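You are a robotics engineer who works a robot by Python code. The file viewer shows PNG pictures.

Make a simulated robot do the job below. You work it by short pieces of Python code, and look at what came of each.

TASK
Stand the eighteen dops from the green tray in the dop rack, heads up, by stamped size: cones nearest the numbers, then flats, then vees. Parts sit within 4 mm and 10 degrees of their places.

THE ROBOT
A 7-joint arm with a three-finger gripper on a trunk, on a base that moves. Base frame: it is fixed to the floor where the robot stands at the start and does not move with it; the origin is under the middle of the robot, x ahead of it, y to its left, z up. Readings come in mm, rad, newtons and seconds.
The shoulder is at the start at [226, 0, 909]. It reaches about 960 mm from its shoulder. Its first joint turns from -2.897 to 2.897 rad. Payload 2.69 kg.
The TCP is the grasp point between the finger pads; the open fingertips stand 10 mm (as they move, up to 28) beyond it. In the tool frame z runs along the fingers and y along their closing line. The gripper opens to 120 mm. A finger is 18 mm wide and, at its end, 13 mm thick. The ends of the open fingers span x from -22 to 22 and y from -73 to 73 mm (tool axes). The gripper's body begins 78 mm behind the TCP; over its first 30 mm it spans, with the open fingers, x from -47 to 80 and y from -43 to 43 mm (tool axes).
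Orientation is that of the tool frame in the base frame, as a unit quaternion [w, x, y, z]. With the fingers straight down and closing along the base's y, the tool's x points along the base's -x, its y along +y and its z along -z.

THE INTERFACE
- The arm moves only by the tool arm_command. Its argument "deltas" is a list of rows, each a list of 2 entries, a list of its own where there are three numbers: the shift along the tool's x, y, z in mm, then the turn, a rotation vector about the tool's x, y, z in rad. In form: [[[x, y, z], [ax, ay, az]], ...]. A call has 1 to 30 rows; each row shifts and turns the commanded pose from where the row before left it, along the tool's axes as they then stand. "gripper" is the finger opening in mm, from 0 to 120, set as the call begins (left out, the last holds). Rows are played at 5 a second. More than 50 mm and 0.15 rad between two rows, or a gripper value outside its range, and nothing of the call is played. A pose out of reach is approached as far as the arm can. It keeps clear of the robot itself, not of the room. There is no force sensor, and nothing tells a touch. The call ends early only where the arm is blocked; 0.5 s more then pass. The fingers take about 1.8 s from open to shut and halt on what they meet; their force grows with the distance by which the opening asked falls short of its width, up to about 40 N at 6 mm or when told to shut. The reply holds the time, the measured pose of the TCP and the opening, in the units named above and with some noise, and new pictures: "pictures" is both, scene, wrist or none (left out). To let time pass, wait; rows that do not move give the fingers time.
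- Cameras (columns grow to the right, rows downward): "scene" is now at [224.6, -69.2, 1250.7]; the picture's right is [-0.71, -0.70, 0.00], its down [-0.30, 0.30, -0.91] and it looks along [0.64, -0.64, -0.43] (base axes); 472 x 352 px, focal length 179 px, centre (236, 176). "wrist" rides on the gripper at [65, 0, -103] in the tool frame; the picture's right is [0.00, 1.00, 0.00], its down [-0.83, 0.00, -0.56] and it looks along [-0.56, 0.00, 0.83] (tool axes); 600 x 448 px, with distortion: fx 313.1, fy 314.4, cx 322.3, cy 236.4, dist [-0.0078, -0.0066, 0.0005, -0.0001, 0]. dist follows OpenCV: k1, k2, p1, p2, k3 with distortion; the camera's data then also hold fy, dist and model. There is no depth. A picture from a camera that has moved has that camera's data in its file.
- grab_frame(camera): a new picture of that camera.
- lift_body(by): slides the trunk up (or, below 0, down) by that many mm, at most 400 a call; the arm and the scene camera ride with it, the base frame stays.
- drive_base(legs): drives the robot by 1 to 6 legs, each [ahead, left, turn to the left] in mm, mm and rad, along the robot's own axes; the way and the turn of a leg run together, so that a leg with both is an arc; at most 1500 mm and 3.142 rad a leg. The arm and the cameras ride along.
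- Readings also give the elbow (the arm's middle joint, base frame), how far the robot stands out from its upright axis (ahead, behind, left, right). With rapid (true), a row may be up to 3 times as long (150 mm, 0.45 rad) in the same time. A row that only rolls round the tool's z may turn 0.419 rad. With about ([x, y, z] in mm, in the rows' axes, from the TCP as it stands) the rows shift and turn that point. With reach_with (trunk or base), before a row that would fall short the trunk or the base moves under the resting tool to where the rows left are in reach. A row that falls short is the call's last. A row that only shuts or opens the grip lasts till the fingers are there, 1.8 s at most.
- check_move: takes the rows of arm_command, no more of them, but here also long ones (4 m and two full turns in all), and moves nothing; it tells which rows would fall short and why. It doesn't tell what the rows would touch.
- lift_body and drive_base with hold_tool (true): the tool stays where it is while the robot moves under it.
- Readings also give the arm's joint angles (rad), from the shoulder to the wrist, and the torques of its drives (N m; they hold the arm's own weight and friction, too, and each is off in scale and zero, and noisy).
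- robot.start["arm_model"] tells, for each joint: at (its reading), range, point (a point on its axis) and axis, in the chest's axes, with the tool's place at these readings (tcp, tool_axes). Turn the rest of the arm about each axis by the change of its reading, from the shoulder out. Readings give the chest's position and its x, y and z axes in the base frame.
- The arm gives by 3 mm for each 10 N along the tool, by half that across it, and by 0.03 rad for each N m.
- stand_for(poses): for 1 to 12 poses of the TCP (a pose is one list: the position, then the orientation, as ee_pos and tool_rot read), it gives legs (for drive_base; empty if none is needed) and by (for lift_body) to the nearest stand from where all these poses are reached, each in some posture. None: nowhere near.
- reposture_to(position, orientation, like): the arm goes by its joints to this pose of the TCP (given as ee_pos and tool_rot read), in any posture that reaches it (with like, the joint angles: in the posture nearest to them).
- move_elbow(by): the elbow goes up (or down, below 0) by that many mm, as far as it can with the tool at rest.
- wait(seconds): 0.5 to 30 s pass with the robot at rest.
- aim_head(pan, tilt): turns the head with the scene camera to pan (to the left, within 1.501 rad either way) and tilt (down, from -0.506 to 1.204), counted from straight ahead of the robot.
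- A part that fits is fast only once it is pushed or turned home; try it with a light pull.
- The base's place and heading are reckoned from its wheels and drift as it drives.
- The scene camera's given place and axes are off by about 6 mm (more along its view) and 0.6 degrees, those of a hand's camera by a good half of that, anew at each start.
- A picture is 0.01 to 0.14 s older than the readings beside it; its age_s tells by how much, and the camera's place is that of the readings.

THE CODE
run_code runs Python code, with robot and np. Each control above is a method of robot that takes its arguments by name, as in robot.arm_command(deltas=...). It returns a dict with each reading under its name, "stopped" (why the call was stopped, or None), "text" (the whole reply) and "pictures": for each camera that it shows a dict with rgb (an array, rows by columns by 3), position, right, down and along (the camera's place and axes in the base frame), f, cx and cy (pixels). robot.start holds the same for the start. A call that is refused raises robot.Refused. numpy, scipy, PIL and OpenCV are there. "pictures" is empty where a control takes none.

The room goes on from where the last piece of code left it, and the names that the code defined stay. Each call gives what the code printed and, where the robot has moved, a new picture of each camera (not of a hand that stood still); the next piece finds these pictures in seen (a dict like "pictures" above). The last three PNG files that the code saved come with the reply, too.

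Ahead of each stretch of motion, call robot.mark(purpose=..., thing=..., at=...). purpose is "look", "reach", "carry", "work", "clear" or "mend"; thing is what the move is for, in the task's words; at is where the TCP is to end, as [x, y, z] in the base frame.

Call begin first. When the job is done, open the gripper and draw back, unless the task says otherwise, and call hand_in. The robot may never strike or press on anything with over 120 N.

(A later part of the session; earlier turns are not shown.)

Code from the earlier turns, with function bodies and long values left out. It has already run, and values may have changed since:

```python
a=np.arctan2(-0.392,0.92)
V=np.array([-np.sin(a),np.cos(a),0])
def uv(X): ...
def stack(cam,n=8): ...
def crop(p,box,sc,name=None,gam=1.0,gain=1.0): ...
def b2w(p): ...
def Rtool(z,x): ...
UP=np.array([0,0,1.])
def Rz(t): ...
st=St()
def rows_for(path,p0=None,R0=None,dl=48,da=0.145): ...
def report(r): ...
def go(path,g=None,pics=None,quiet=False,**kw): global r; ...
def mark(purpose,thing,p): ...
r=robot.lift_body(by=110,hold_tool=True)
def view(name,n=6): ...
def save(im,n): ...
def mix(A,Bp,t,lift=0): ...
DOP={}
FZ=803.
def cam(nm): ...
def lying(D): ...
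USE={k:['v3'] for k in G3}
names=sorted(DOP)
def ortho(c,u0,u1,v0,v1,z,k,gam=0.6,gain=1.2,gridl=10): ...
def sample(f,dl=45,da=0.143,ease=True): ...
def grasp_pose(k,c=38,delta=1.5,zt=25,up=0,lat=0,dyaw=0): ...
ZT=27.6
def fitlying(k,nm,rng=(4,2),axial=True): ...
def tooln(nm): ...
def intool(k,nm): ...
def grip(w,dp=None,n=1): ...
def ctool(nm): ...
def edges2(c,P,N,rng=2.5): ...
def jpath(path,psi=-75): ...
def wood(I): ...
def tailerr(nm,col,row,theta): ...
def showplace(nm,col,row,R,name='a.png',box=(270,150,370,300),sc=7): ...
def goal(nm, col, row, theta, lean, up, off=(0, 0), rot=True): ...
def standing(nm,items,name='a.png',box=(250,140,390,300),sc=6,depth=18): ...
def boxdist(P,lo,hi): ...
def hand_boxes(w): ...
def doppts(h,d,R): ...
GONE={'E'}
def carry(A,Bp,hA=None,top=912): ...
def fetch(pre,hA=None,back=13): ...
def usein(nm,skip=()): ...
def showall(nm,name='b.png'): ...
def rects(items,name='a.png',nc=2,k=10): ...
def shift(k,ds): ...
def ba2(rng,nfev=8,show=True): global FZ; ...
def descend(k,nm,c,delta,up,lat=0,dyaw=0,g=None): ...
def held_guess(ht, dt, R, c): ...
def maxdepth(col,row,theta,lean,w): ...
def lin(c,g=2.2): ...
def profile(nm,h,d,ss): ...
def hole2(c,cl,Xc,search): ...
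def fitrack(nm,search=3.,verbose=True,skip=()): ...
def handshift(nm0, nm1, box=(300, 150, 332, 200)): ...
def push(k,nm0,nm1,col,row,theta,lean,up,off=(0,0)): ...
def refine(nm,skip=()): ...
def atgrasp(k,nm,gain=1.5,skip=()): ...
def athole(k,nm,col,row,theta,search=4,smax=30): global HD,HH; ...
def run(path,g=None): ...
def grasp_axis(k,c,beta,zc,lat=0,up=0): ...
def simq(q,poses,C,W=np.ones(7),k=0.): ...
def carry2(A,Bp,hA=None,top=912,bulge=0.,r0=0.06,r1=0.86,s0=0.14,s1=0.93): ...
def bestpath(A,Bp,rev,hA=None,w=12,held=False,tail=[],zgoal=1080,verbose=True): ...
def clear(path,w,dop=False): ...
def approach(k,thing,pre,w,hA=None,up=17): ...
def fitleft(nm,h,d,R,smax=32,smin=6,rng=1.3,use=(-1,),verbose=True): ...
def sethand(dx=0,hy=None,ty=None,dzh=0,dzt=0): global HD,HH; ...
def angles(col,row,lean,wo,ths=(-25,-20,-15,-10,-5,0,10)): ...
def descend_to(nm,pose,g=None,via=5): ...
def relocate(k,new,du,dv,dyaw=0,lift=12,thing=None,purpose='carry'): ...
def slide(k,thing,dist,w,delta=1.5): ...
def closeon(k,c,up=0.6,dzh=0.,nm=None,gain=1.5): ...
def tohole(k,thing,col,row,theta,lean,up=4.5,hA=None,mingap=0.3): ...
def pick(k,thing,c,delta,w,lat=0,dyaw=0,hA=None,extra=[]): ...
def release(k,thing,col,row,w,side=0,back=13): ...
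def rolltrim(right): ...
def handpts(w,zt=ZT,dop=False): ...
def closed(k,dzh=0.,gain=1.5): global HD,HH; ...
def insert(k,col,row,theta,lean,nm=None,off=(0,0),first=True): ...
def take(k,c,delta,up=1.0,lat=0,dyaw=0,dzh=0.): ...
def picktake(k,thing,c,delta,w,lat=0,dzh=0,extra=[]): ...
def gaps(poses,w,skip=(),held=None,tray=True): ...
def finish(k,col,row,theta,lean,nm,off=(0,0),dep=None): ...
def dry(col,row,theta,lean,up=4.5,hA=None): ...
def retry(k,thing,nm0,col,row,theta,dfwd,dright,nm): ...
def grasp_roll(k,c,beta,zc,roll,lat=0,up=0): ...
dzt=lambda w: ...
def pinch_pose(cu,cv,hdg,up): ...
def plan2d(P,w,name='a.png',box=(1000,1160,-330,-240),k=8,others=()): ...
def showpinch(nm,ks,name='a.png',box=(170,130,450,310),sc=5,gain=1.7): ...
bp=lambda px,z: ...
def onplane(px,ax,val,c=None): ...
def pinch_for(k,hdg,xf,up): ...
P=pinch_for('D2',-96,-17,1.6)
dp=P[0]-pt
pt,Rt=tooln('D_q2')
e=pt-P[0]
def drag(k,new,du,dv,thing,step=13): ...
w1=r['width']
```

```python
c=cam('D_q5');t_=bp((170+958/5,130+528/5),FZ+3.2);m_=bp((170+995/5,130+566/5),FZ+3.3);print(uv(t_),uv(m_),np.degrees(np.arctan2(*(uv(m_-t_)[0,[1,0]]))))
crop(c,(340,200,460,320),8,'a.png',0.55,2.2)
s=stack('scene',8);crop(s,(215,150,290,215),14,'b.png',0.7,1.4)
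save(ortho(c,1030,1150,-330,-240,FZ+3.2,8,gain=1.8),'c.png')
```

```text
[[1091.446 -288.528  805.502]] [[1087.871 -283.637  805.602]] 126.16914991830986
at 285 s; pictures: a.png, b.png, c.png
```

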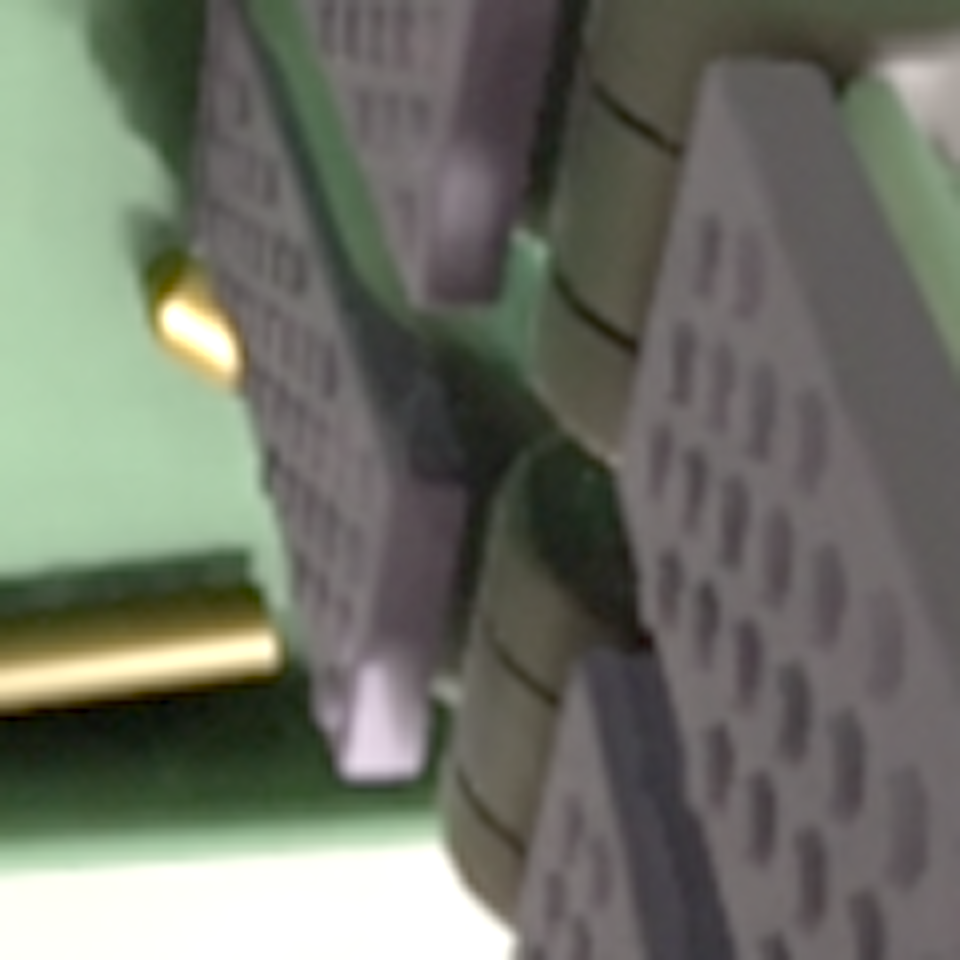

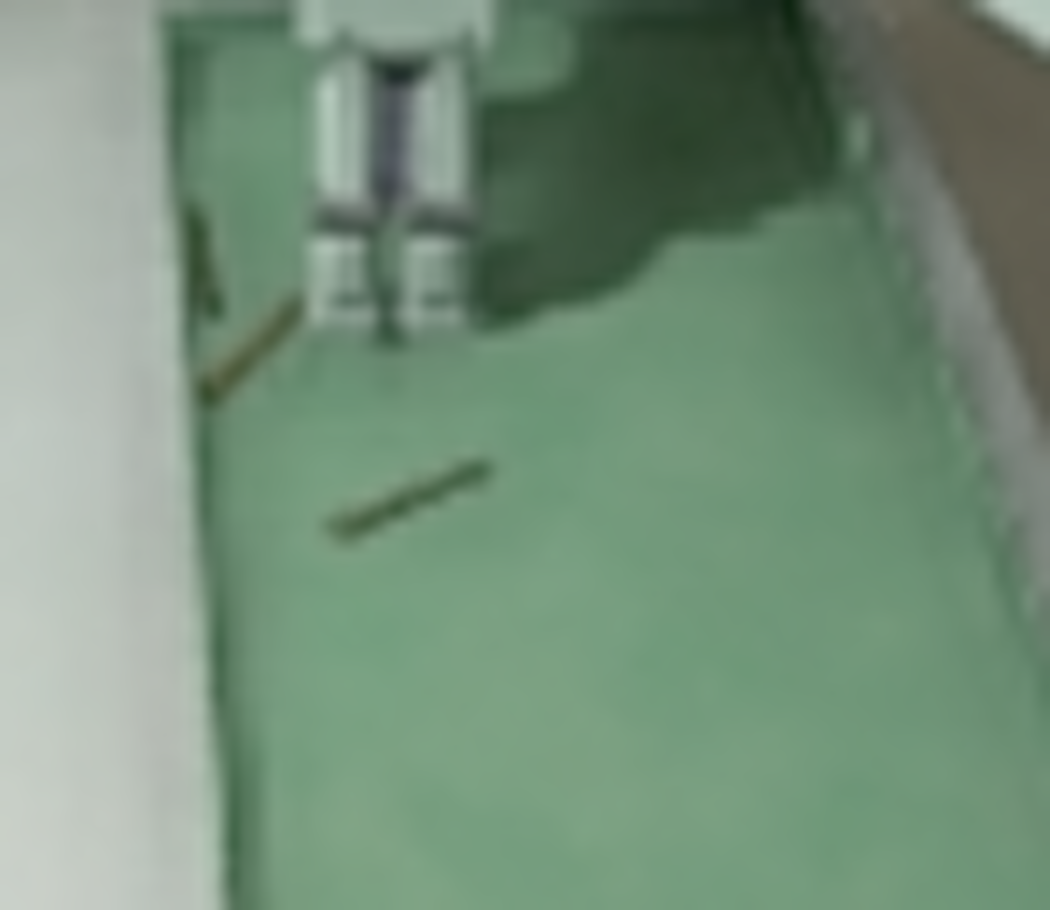

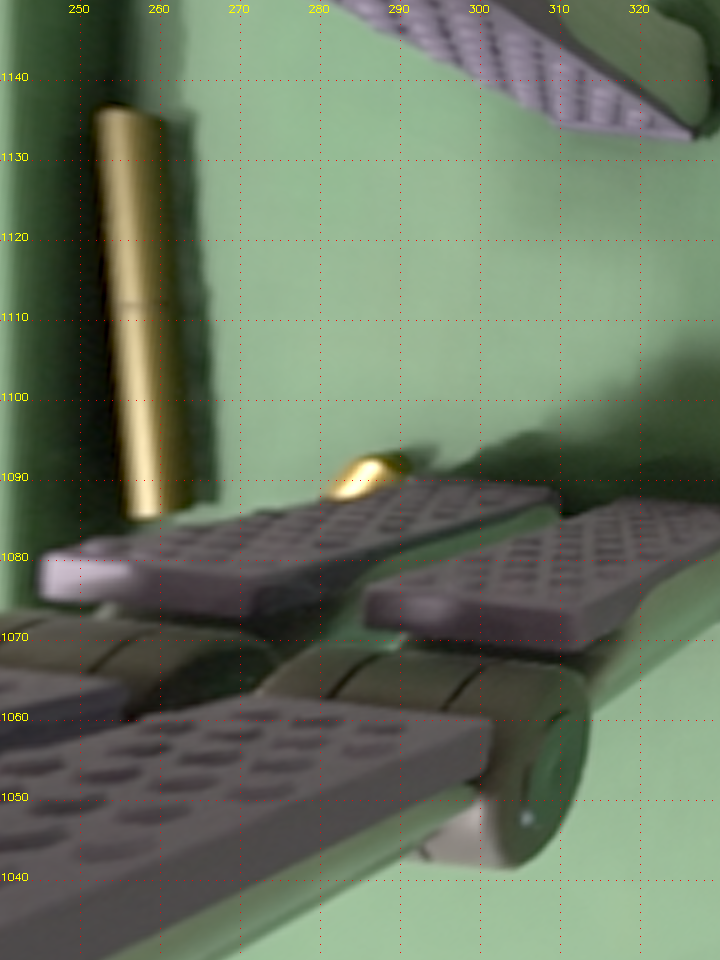

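```python
DOP['D3'].update(h=b2w([1053.9,-255.8,0]),yaw=a+np.radians(140))
def grasp_rev(k,c,up,lat=0):
    h,d=lying(DOP[k]);dh=d*[1,1,0];dh/=np.linalg.norm(dh);R=Rtool(-UP,-dh);g=h-d*(50-c)+R[:,1]*lat;return np.r_[g[:2],FZ+up+ZT],R
for c_ in(3,4,5,6):print(c_,gaps([grasp_rev('D3',c_,1.5)],11))
A=(st.p,st.R);P=grasp_rev('D3',4.5,15);path=[(st.p+UP*10-V*1.5,st.R)]+sample(lambda t:mix((st.p+UP*15-V*1.5,st.R),P,t,2*np.sin(np.pi*t)))
print(len(path),gaps(path,45),gaps(path,12))
mark('mend','9 cone dop',P[0]-UP*13.5);go(path[:1],quiet=True);go(path[1:],g=11.5)
view('D_r1',8);usein('D_r1',skip=['D3']);ba2(3,show=False);fitlying('D3','D_r1',(7,4,2));showpinch('D_r1',['D3','C'],box=(190,120,450,330));plan2d(tooln('D_r1'),r['width'],'b.png')
```

```text
3 {'C': 4.0, 'D3': 2.3}
4 {'C': 3.4, 'D3': 2.3}
5 {'C': 2.6, 'D3': 2.3, 'wallL': 12.0}
6 {'C': 1.8, 'D3': 2.3, 'wallL': 11.3}
9 {'C': 8.6, 'D3': 7.1, 'wallL': 1.3} {'C': 10.0, 'D3': 7.4, 'wallL': 12.0}
t 287.9 stop None uvz [1088.4 -283.9  846.4] err [-0.4  1.1  1.5] fk [-1.   1.1  0.4] rot [0.   0.   0.01] w 11.5
   q [0.923, 1.639, -1.482, 1.616, 1.642, -1.655, -1.728] elbow [ 793. -493. 1048.] trunk [-596.0, 17.0] tq [-1.07, 19.97, 11.84, -0.67, 0.07, -0.03, -0.1]
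landmarks IC
D3 edges 49 cost 14.3 head [1054.  -255.   806.8] yaw 139.2
hand at [1088.  -284.1  845.8] tips above floor 15.9 tilt [ 0.04 -0.03] {'C': 1.7, 'D3': 2.3, 'wallL': 11.2}
at 288 s; pictures: scene, wrist, a.png, b.png
```

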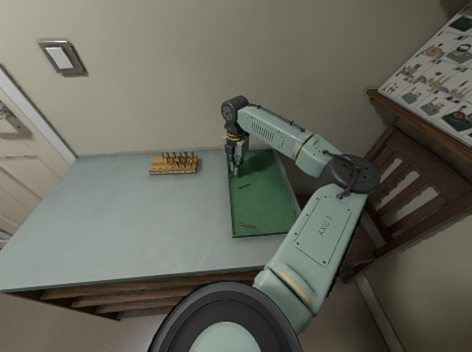

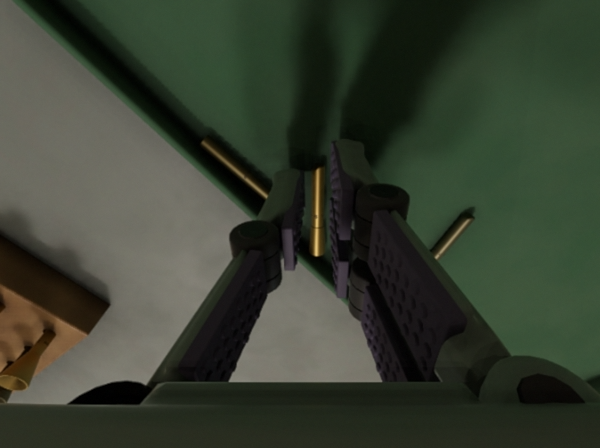

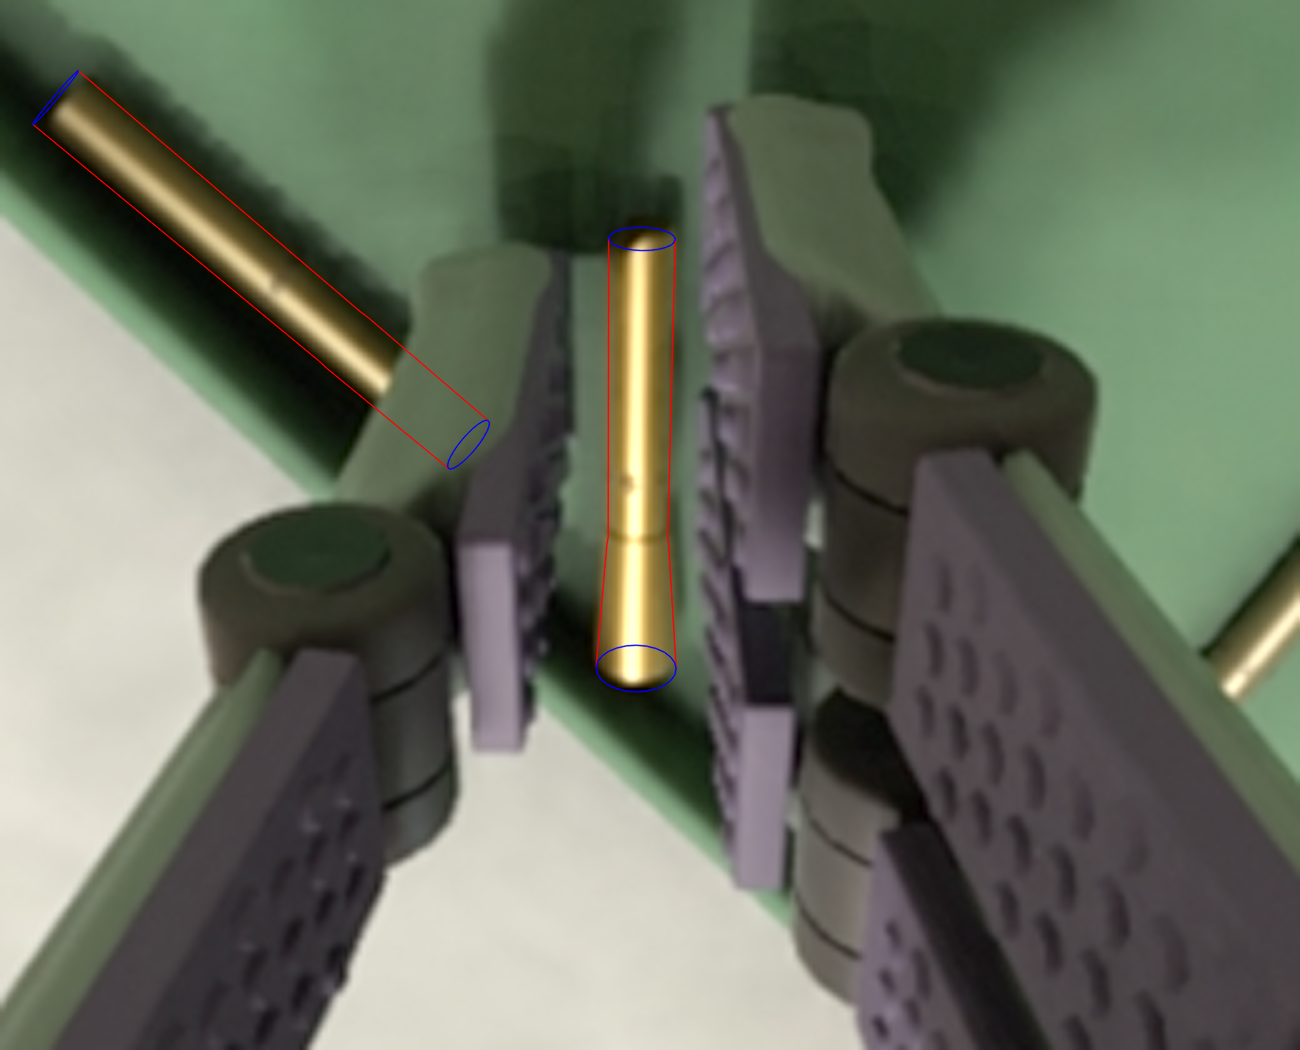

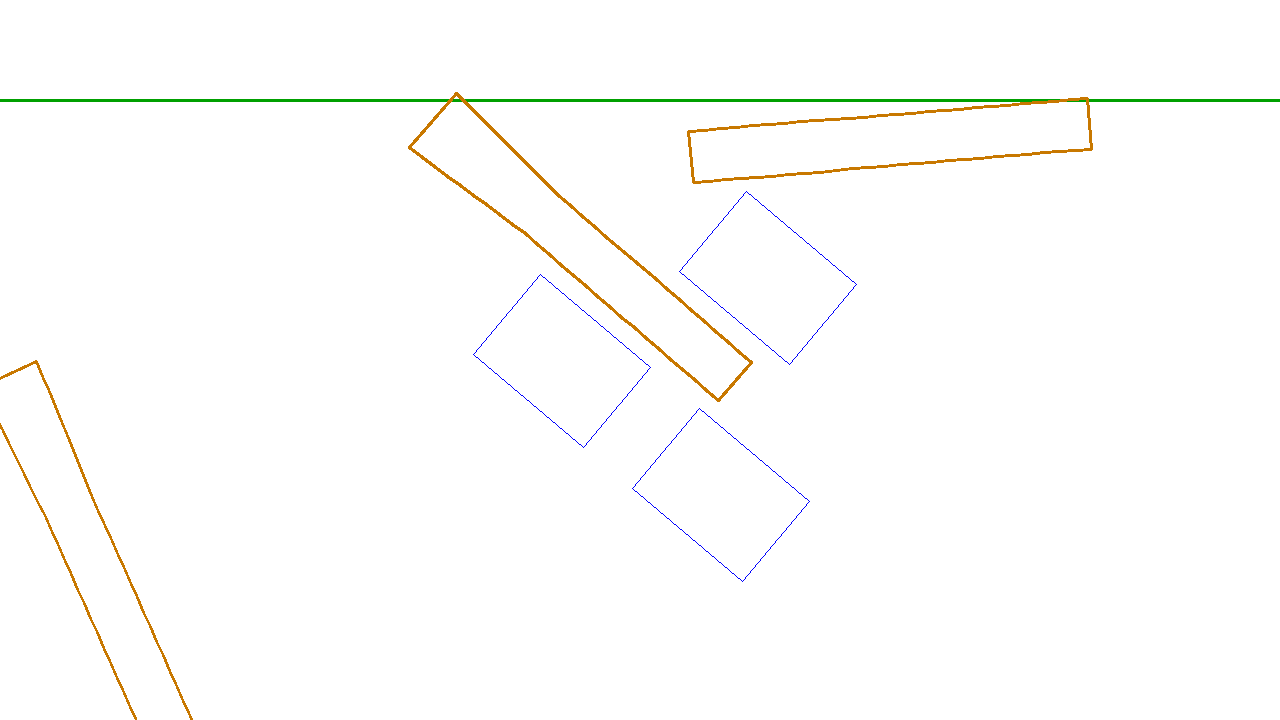

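```python
P=grasp_rev('D3',4.2,0.9,lat=0.2);pt,Rt=tooln('D_r1');dp=P[0]-pt;print(uv(dp))
go([(st.p+dp*[1,1,0.5],st.R),(st.p+dp,st.R)]);view('D_r2',8);usein('D_r2',skip=['D3']);ba2(3,show=False);showpinch('D_r2',['D3','C'],'b.png',box=(190,120,450,330),sc=4);ht,dt=intool('D3','D_r2')
pt,Rt=tooln('D_r2');t=ht-50*dt
if pt[2]-ZT-FZ<2.2 and abs(t[1])<1.8 and t[0]>2.5:
    grip(0,n=1);view('D_r3',8);usein('D_r3',skip=['D3']);ba2(3,show=False);showpinch('D_r3',['D3','C'],box=(190,120,450,330),sc=4)
```

```text
[[  0.559  -0.993 -15.012]]
t 288.6 stop None uvz [1089.  -285.9  832.5] err [-0.3  0.1  2.6] fk [-0.6  0.5  1. ] rot [0.   0.   0.01] w 11.5
   q [0.925, 1.616, -1.497, 1.616, 1.62, -1.641, -1.733] elbow [ 795. -494. 1038.] trunk [-596.0, 17.0] tq [0.45, 17.71, 9.49, -0.09, 0.05, -0.2, -0.03]
landmarks C
hand at [1088.9 -286.2  831.4] tips above floor 1.5 tilt [-0.01 -0.04] {'C': 4.0, 'D3': 1.6}
in tool: head [-46.76  -1.43  24.64] tail [ 3.22 -0.78 25.96] tips above floor [1.53 1.54]
t 289.8 stop None uvz [1088.7 -286.8  830.9] err [-0.6 -0.8  1. ] fk [-0.9  0.1  0.1] rot [0.   0.   0.01] w 6.3
   q [0.925, 1.616, -1.499, 1.616, 1.62, -1.641, -1.733] elbow [ 795. -494. 1038.] trunk [-596.0, 17.0] tq [-1.07, 18.17, 10.92, -0.17, 0.06, 0.3, -0.07]
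landmarks C
hand at [1088.5 -286.4  830.4] tips above floor 0.5 tilt [-0.02  0.01] {'C': 6.0, 'D3': -1.3}
at 290 s; pictures: scene, wrist, b.png, a.png
```

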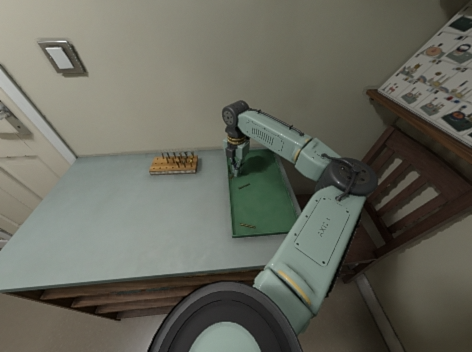

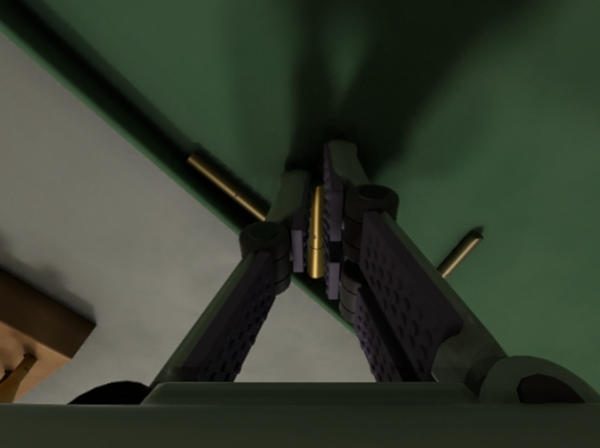

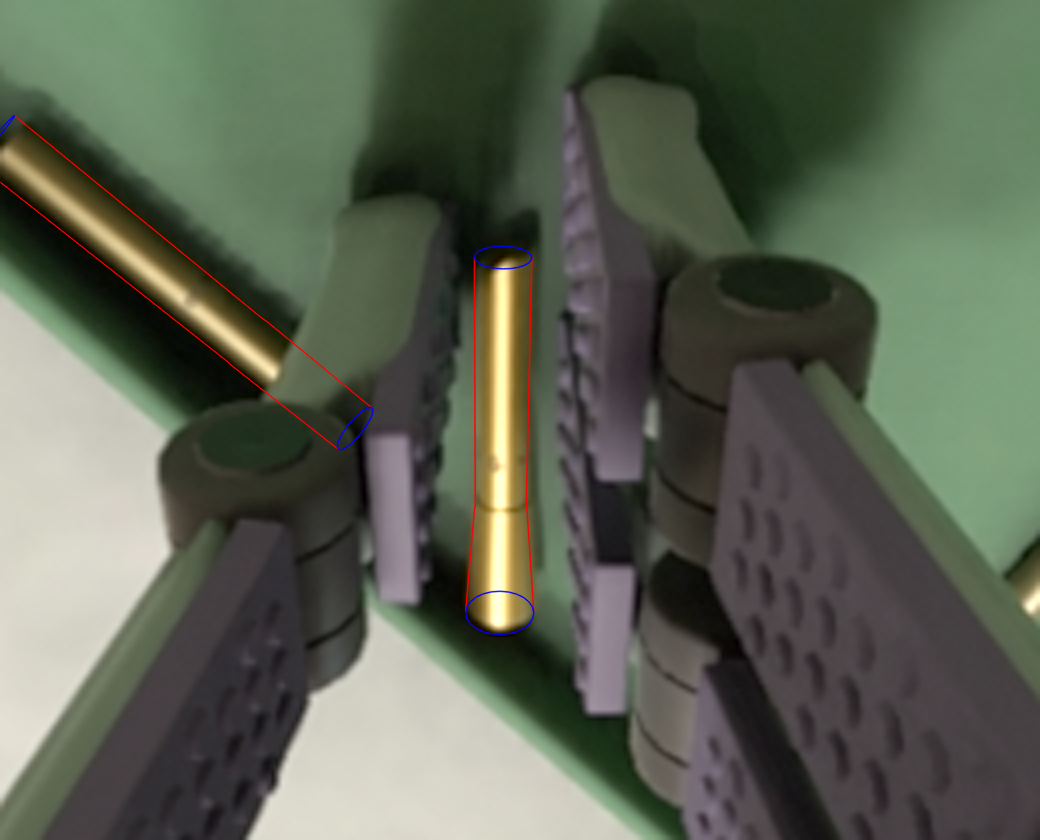

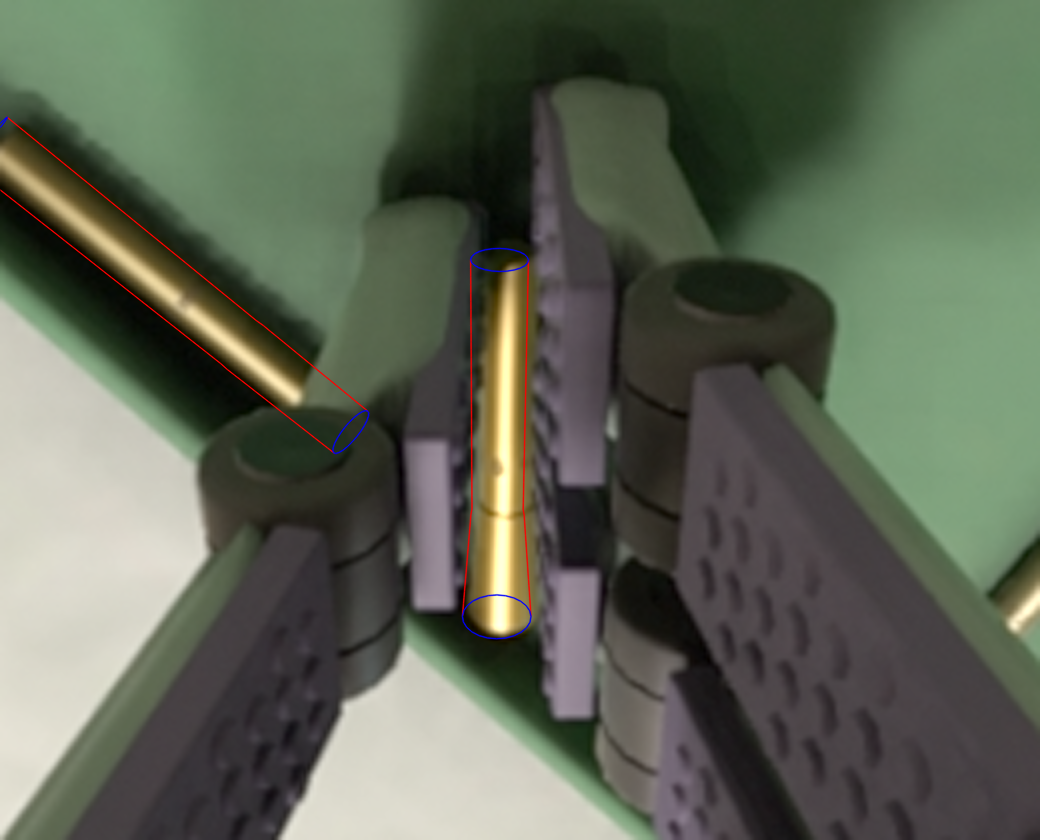

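```python
relocate('D3','D4',15,-32,38,lift=4,thing='9 cone dop');view('D_r4',8);usein('D_r4',skip=['D4']);ba2(3,show=False);fitlying('D4','D_r4',(5,3,2));showpinch('D_r4',['D4','C'],box=(190,120,450,330),sc=4)
```

```text
t 292.1 stop None uvz [1104.8 -317.4  829.7] err [ 0.5  0.6 -0.4] fk [0.3 0.5 0.8] rot [-0.04  0.36  0.22] w 6.3
   q [0.934, 1.604, -1.492, 1.534, 1.599, -1.648, -2.489] elbow [ 790. -496. 1037.] trunk [-596.0, 17.0] tq [-0.9, 17.89, 9.66, -0.4, 0.08, -0.02, -0.15]
landmarks IC
D4 edges 14 cost 2.8 head [1059.4 -314.7  806.8] yaw 176.7
hand at [1104.9 -317.5  830.6] tips above floor 0.7 tilt [0.27 0.02] {'D4': -0.3}
at 292 s; pictures: scene, wrist, a.png
```

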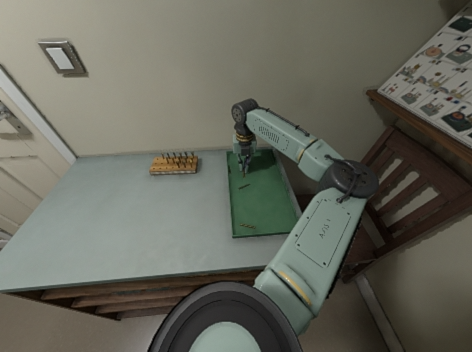

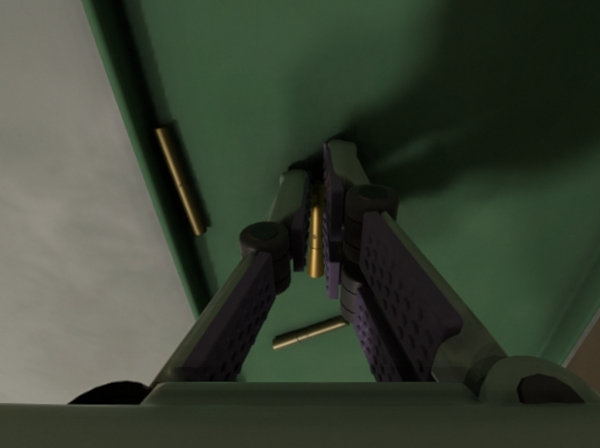

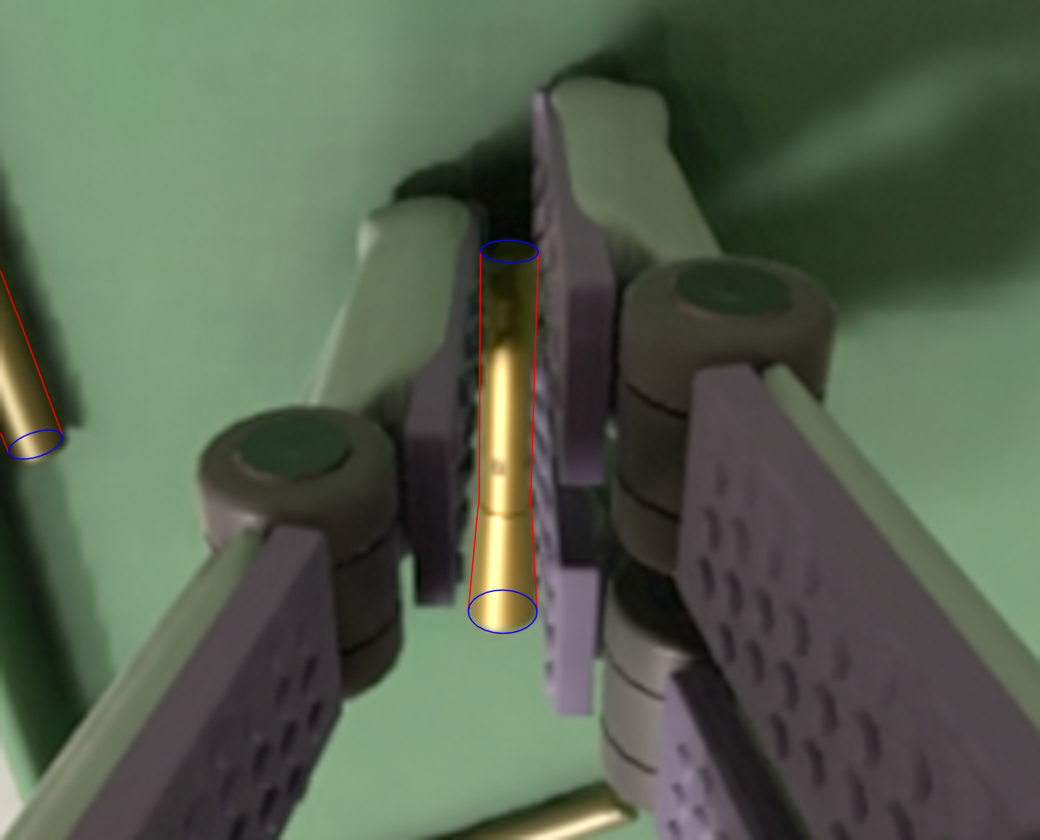

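```python
def regrip(k,thing,pre,w,turn,lift=15):
    # open, rise, roll the wrist (pure roll rows), then shift over the new grip
    global r
    p1=st.p+UP*lift;sg=np.sign(turn);Z=lambda x:Rz(x)
    Ra=st.R@Rz(-sg*0.10);rows,p,R=rows_for([(st.p+UP*1.5,st.R),(st.p+UP*(lift-3),st.R),(p1+UP*3,Ra)])
    rest=abs(np.radians(turn))-0.10-0.22;n=int(np.ceil(rest/0.41))
    for i in range(n):rows.append([[0.,0.,0.],[0.,0.,float(-sg*rest/n)]]);R=R@Rz(-sg*rest/n)
    r2,p,R=rows_for([mix((p,R),pre,0.65),pre],p,R);rows+=r2;print(len(rows),'rows')
    mark('reach',thing,pre[0]-UP*17);r=robot.arm_command(deltas=rows,gripper=float(w));st.g=w;st.p,st.R=p,R;print(r['stopped']);report(r)
    nm=k+'_pre';view(nm,8);usein(nm,skip=[k]);ba2(3,show=False);fitlying(k,nm,(7,4,2));USE[k]=[];showall(nm,'b.png');rects([(k,nm)],'c.png');return nm
print(gaps([grasp_pose('D4',37,1.5,ZT,1)],16))
nm=regrip('D4','9 cone dop',grasp_pose('D4',37,1.5,ZT,17),16,-181)
```

```text
{'D4': 3.5}
13 rows
None
t 295.2 stop None uvz [1070.8 -315.5  846.8] err [-0.9 -0.1 -0.7] fk [-1.8  1.1 -0.8] rot [ 0.22 -0.08  0.27] w 15.9
   q [1.026, 1.714, -1.538, 1.695, 1.695, -1.567, 0.749] elbow [ 766. -513. 1070.] trunk [-596.0, 17.0] tq [-0.53, 17.72, 10.45, -1.21, 0.09, 0.0, -0.1]
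landmarks IC
D4 edges 47 cost 28.8 head [1059.5 -315.1  806.8] yaw 176.2
at 295 s; pictures: scene, wrist, b.png, c.png
```

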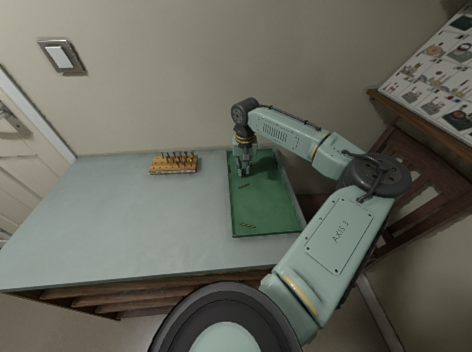

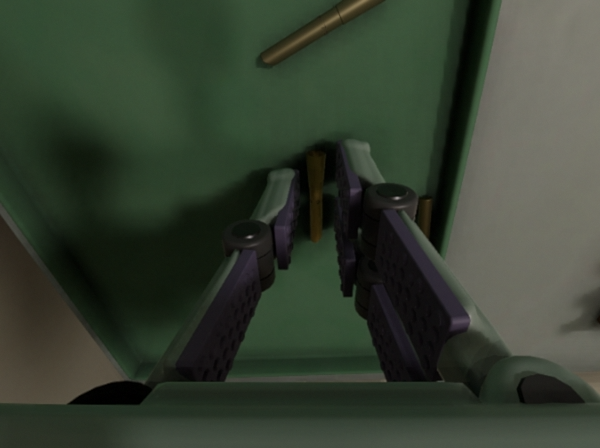

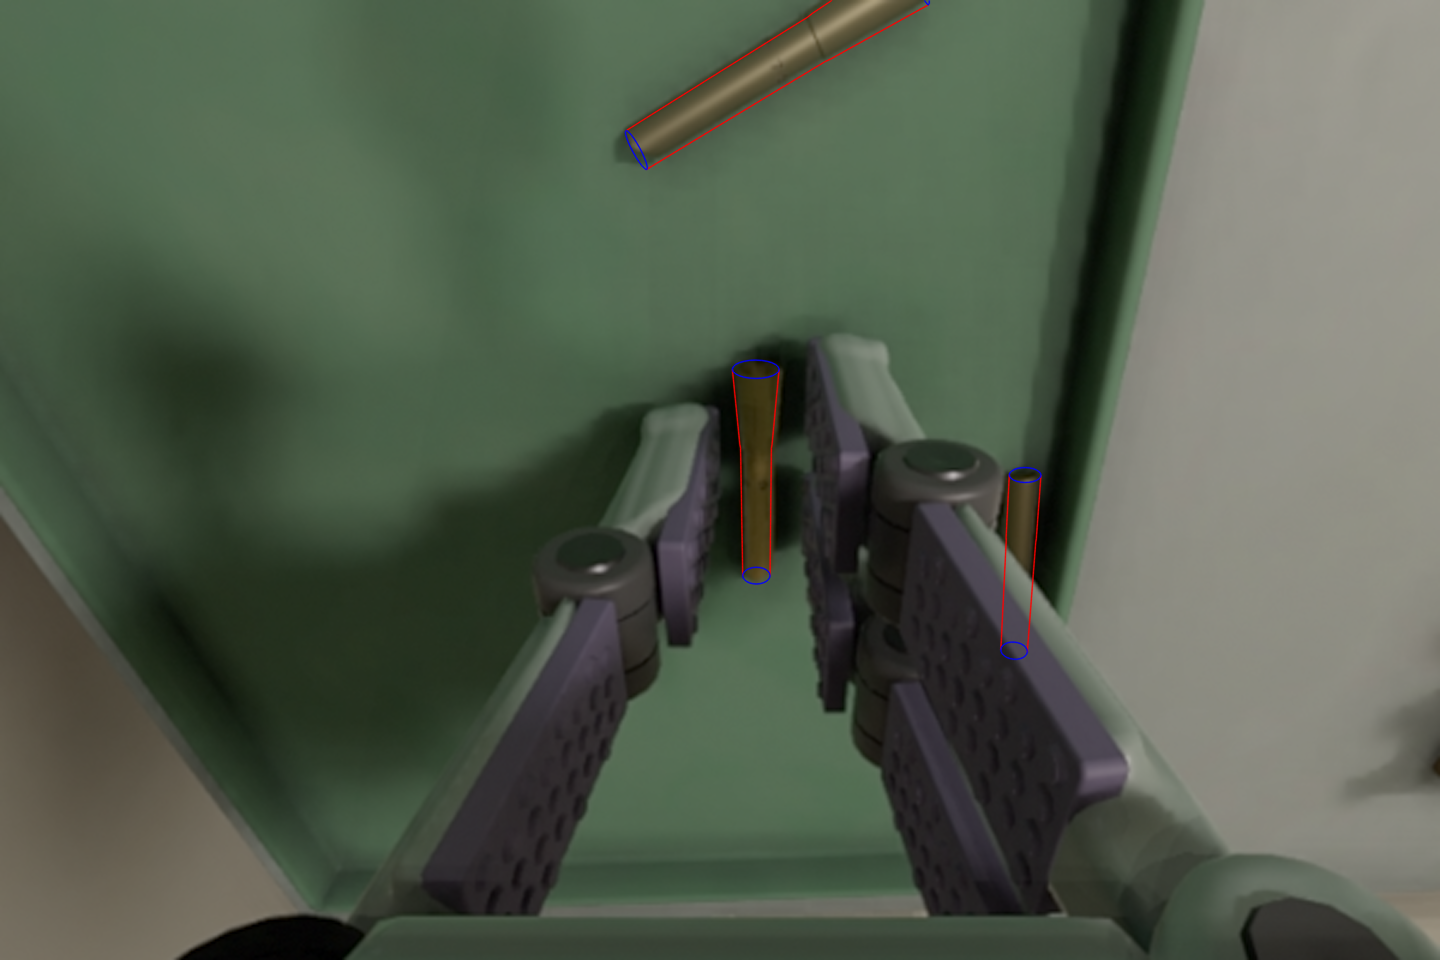

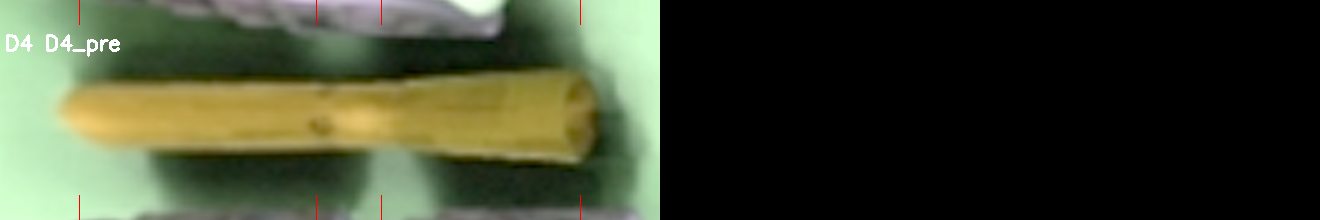

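```python
USE['D4']=['D4_pre'];take('D4',37,1.5)
```

```text
t 295.9 stop None uvz [1071.4 -315.   832.1] err [-0.9  0.9  0.9] fk [-2.1  0.7  1.8] rot [0.14 0.06 0.15] w 15.5
   q [1.026, 1.691, -1.553, 1.696, 1.674, -1.555, 0.747] elbow [ 767. -516. 1061.] trunk [-596.0, 17.0] tq [0.0, 17.02, 9.8, -0.47, 0.18, 0.1, -0.07]
landmarks ICD4
in tool: head [12.12 -0.73 25.53] tail [-37.81  -0.99  28.13] tips above floor [2.17 3.3 ]
t 297.1 stop None uvz [1070.5 -313.1  831. ] err [-1.8  2.8  0.8] fk [-2.2  2.5  2. ] rot [-0.2   0.13  0.27] w 8.2
   q [1.025, 1.689, -1.553, 1.696, 1.676, -1.553, 0.747] elbow [ 767. -512. 1059.] trunk [-596.0, 17.0] tq [1.44, 17.37, 8.97, -1.21, -0.55, -0.44, -0.16]
landmarks IC
in tool: head [10.67 -2.27 24.14] tail [-39.26  -2.5   26.68] tips above floor [0.77 1.84]
hand guess [10.67 -0.4  23.99] [-39.22   1.22  26.53]
at 297 s; pictures: scene, wrist, a.png
```

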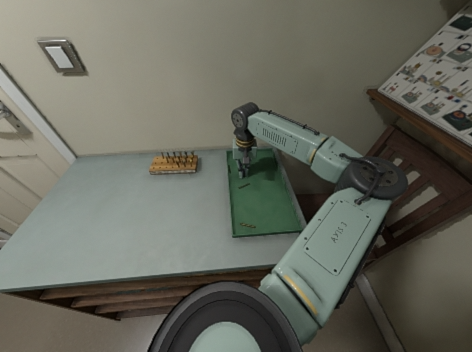

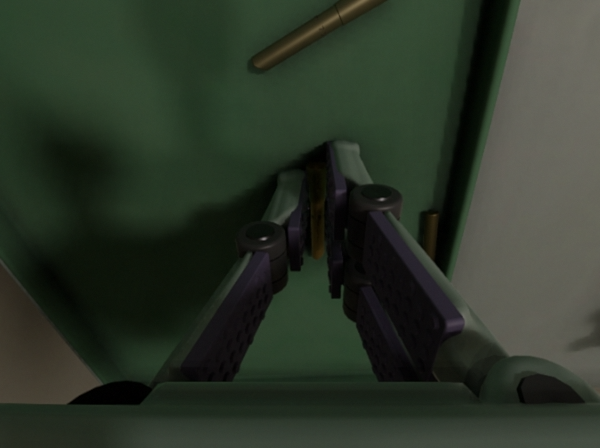

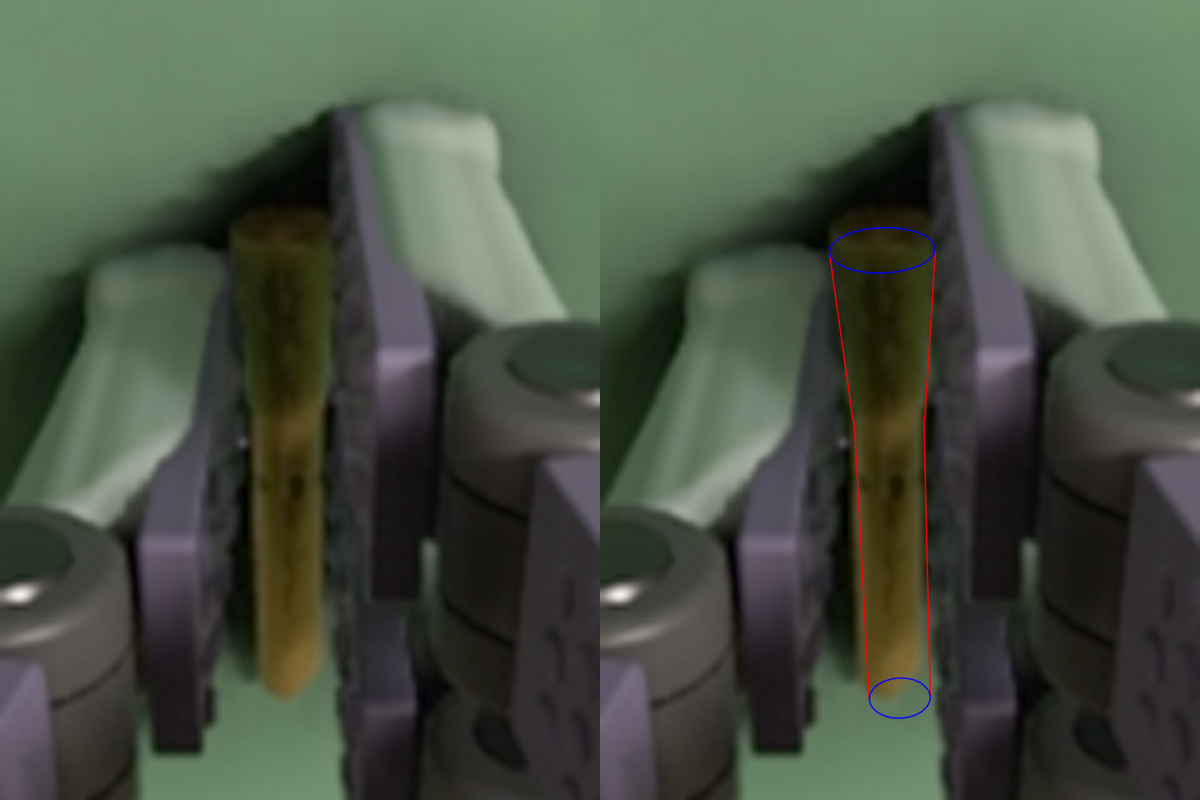

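```python
sethand(1.9,-0.4,0.1,0.45,0.45);angles(3,0,2,12.5,(-8,-3,0));tohole('D4','9 cone dop',3,0,-3,2)
```

```text
-8 {'hole2': 3.0} {'hole2': 1.0} q6 -1.83
-3 {'hole2': 3.2} {'hole2': 1.2} q6 -1.74
0 {'hole2': 3.2} {'hole2': 1.2} q6 -1.68
path: bulge 0 (0.06, 0.86, 0.14, 0.93) rows 27 elbow z 1070..1180 end 1134 joint margin 0.08 [ 0.18  1.96 -2.3   2.11  0.27 -1.69 -0.73]
lowest z: mid 849 end [839. 831. 828. 813.]  max u 1132
max depth 15.1 {'hole2': 3.1}
t 303.2 stop None uvz [1102.9  -22.1  870.5] err [ 1.6 -0.2  0.9] fk [0.4 0.2 0.9] rot [0.   0.26 0.1 ] w 8.2
   q [0.304, 1.852, -2.136, 2.124, 0.169, -1.721, -0.909] elbow [ 890. -304. 1100.] trunk [-596.0, 17.0] tq [0.16, 17.84, 9.22, -1.2, -1.45, -0.97, -0.05]
rack [1155.86  -24.06  827.05] yaw -1.95 holes [3, 5, 6, 12, 13, 20] rms 0.04 sd [0.23 0.06 0.24]
side fit: inliers 24/24 head [12.57 -0.46 24.34] tail [-37.37   0.85  26.88]
tail - hole: fwd 0.16 right 0.59 up 3.99   lean fwd 1.8 right -0.9
at 303 s; pictures: scene, wrist, a.png
```

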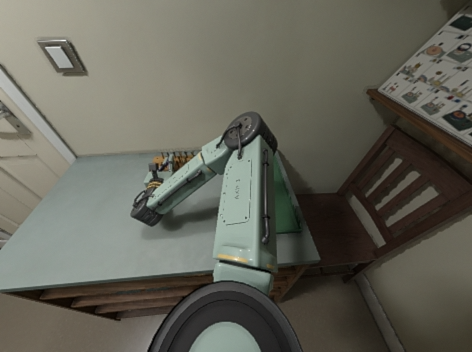

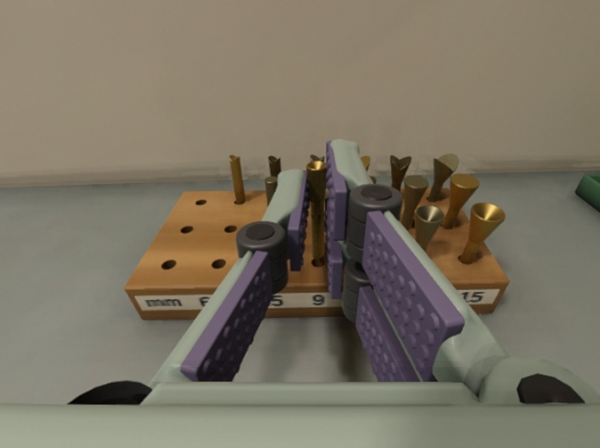

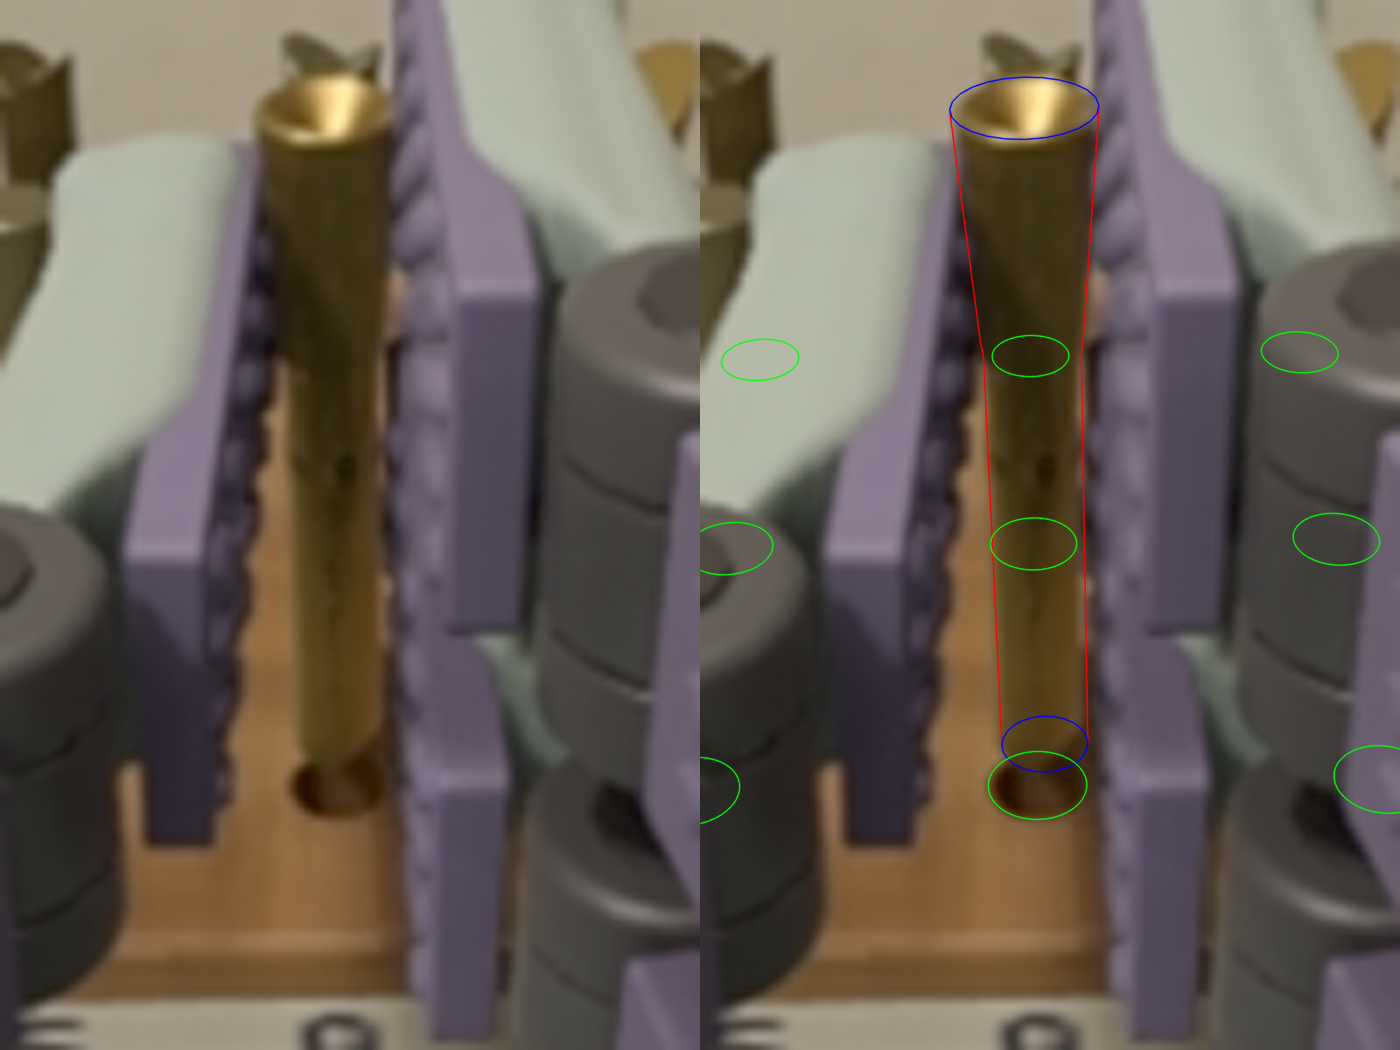

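```python
sethand(0,-0.35,0.55)
if insert('D4',3,0,-3,2,off=(0.25,0.15)): release('D4','9 cone dop',3,0,12.5,side=-0.6)
```

```text
tail - hole: fwd -0.06 right 1.44 up 2.00   lean fwd 1.9 right -0.4
tail - hole: fwd -0.53 right -0.73 up 1.85   lean fwd 1.9 right 1.7
tail - hole: fwd -0.59 right -0.03 up 1.91   lean fwd 1.9 right 0.3
tail - hole: fwd 0.54 right 0.10 up 2.02   lean fwd 1.9 right 0.2
tail - hole: fwd 0.05 right 0.11 up -4.27   lean fwd 1.9 right 0.2
tail - hole: fwd 0.80 right 0.49 up -11.16   lean fwd 1.9 right -0.3
slip (0.0, -0.2, 0.99) rack [1155.1  -23.4  825.9] -1.83
t 306.6 stop None uvz [1102.4  -21.8  853.7] err [ 0.   0.1 -0.6] fk [-0.1  0.6  0.4] rot [-0.15  0.07 -0.13] w 8.2
   q [0.283, 1.829, -2.169, 2.103, 0.155, -1.728, -0.885] elbow [ 890. -299. 1092.] trunk [-596.0, 17.0] tq [-0.67, 16.92, 8.7, -1.33, -1.52, -1.08, -0.09]
t 308.1 stop None uvz [1079.3  -18.   877.4] err [-1.1  2.2 -0.9] fk [-1.4  1.   0.1] rot [-0.15  0.07 -0.13] w 11.9
   q [0.297, 1.864, -2.114, 2.185, 0.199, -1.784, -0.908] elbow [ 891. -299. 1106.] trunk [-596.0, 17.0] tq [-0.82, 16.86, 8.15, -1.43, -1.47, -1.0, -0.12]
rack [1155.41  -22.91  826.26] yaw -1.88 holes [6, 12, 13, 20] rms 0.02 sd [0.41 0.09 0.35]
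at 308 s; pictures: scene, wrist, b.png, a.png
```

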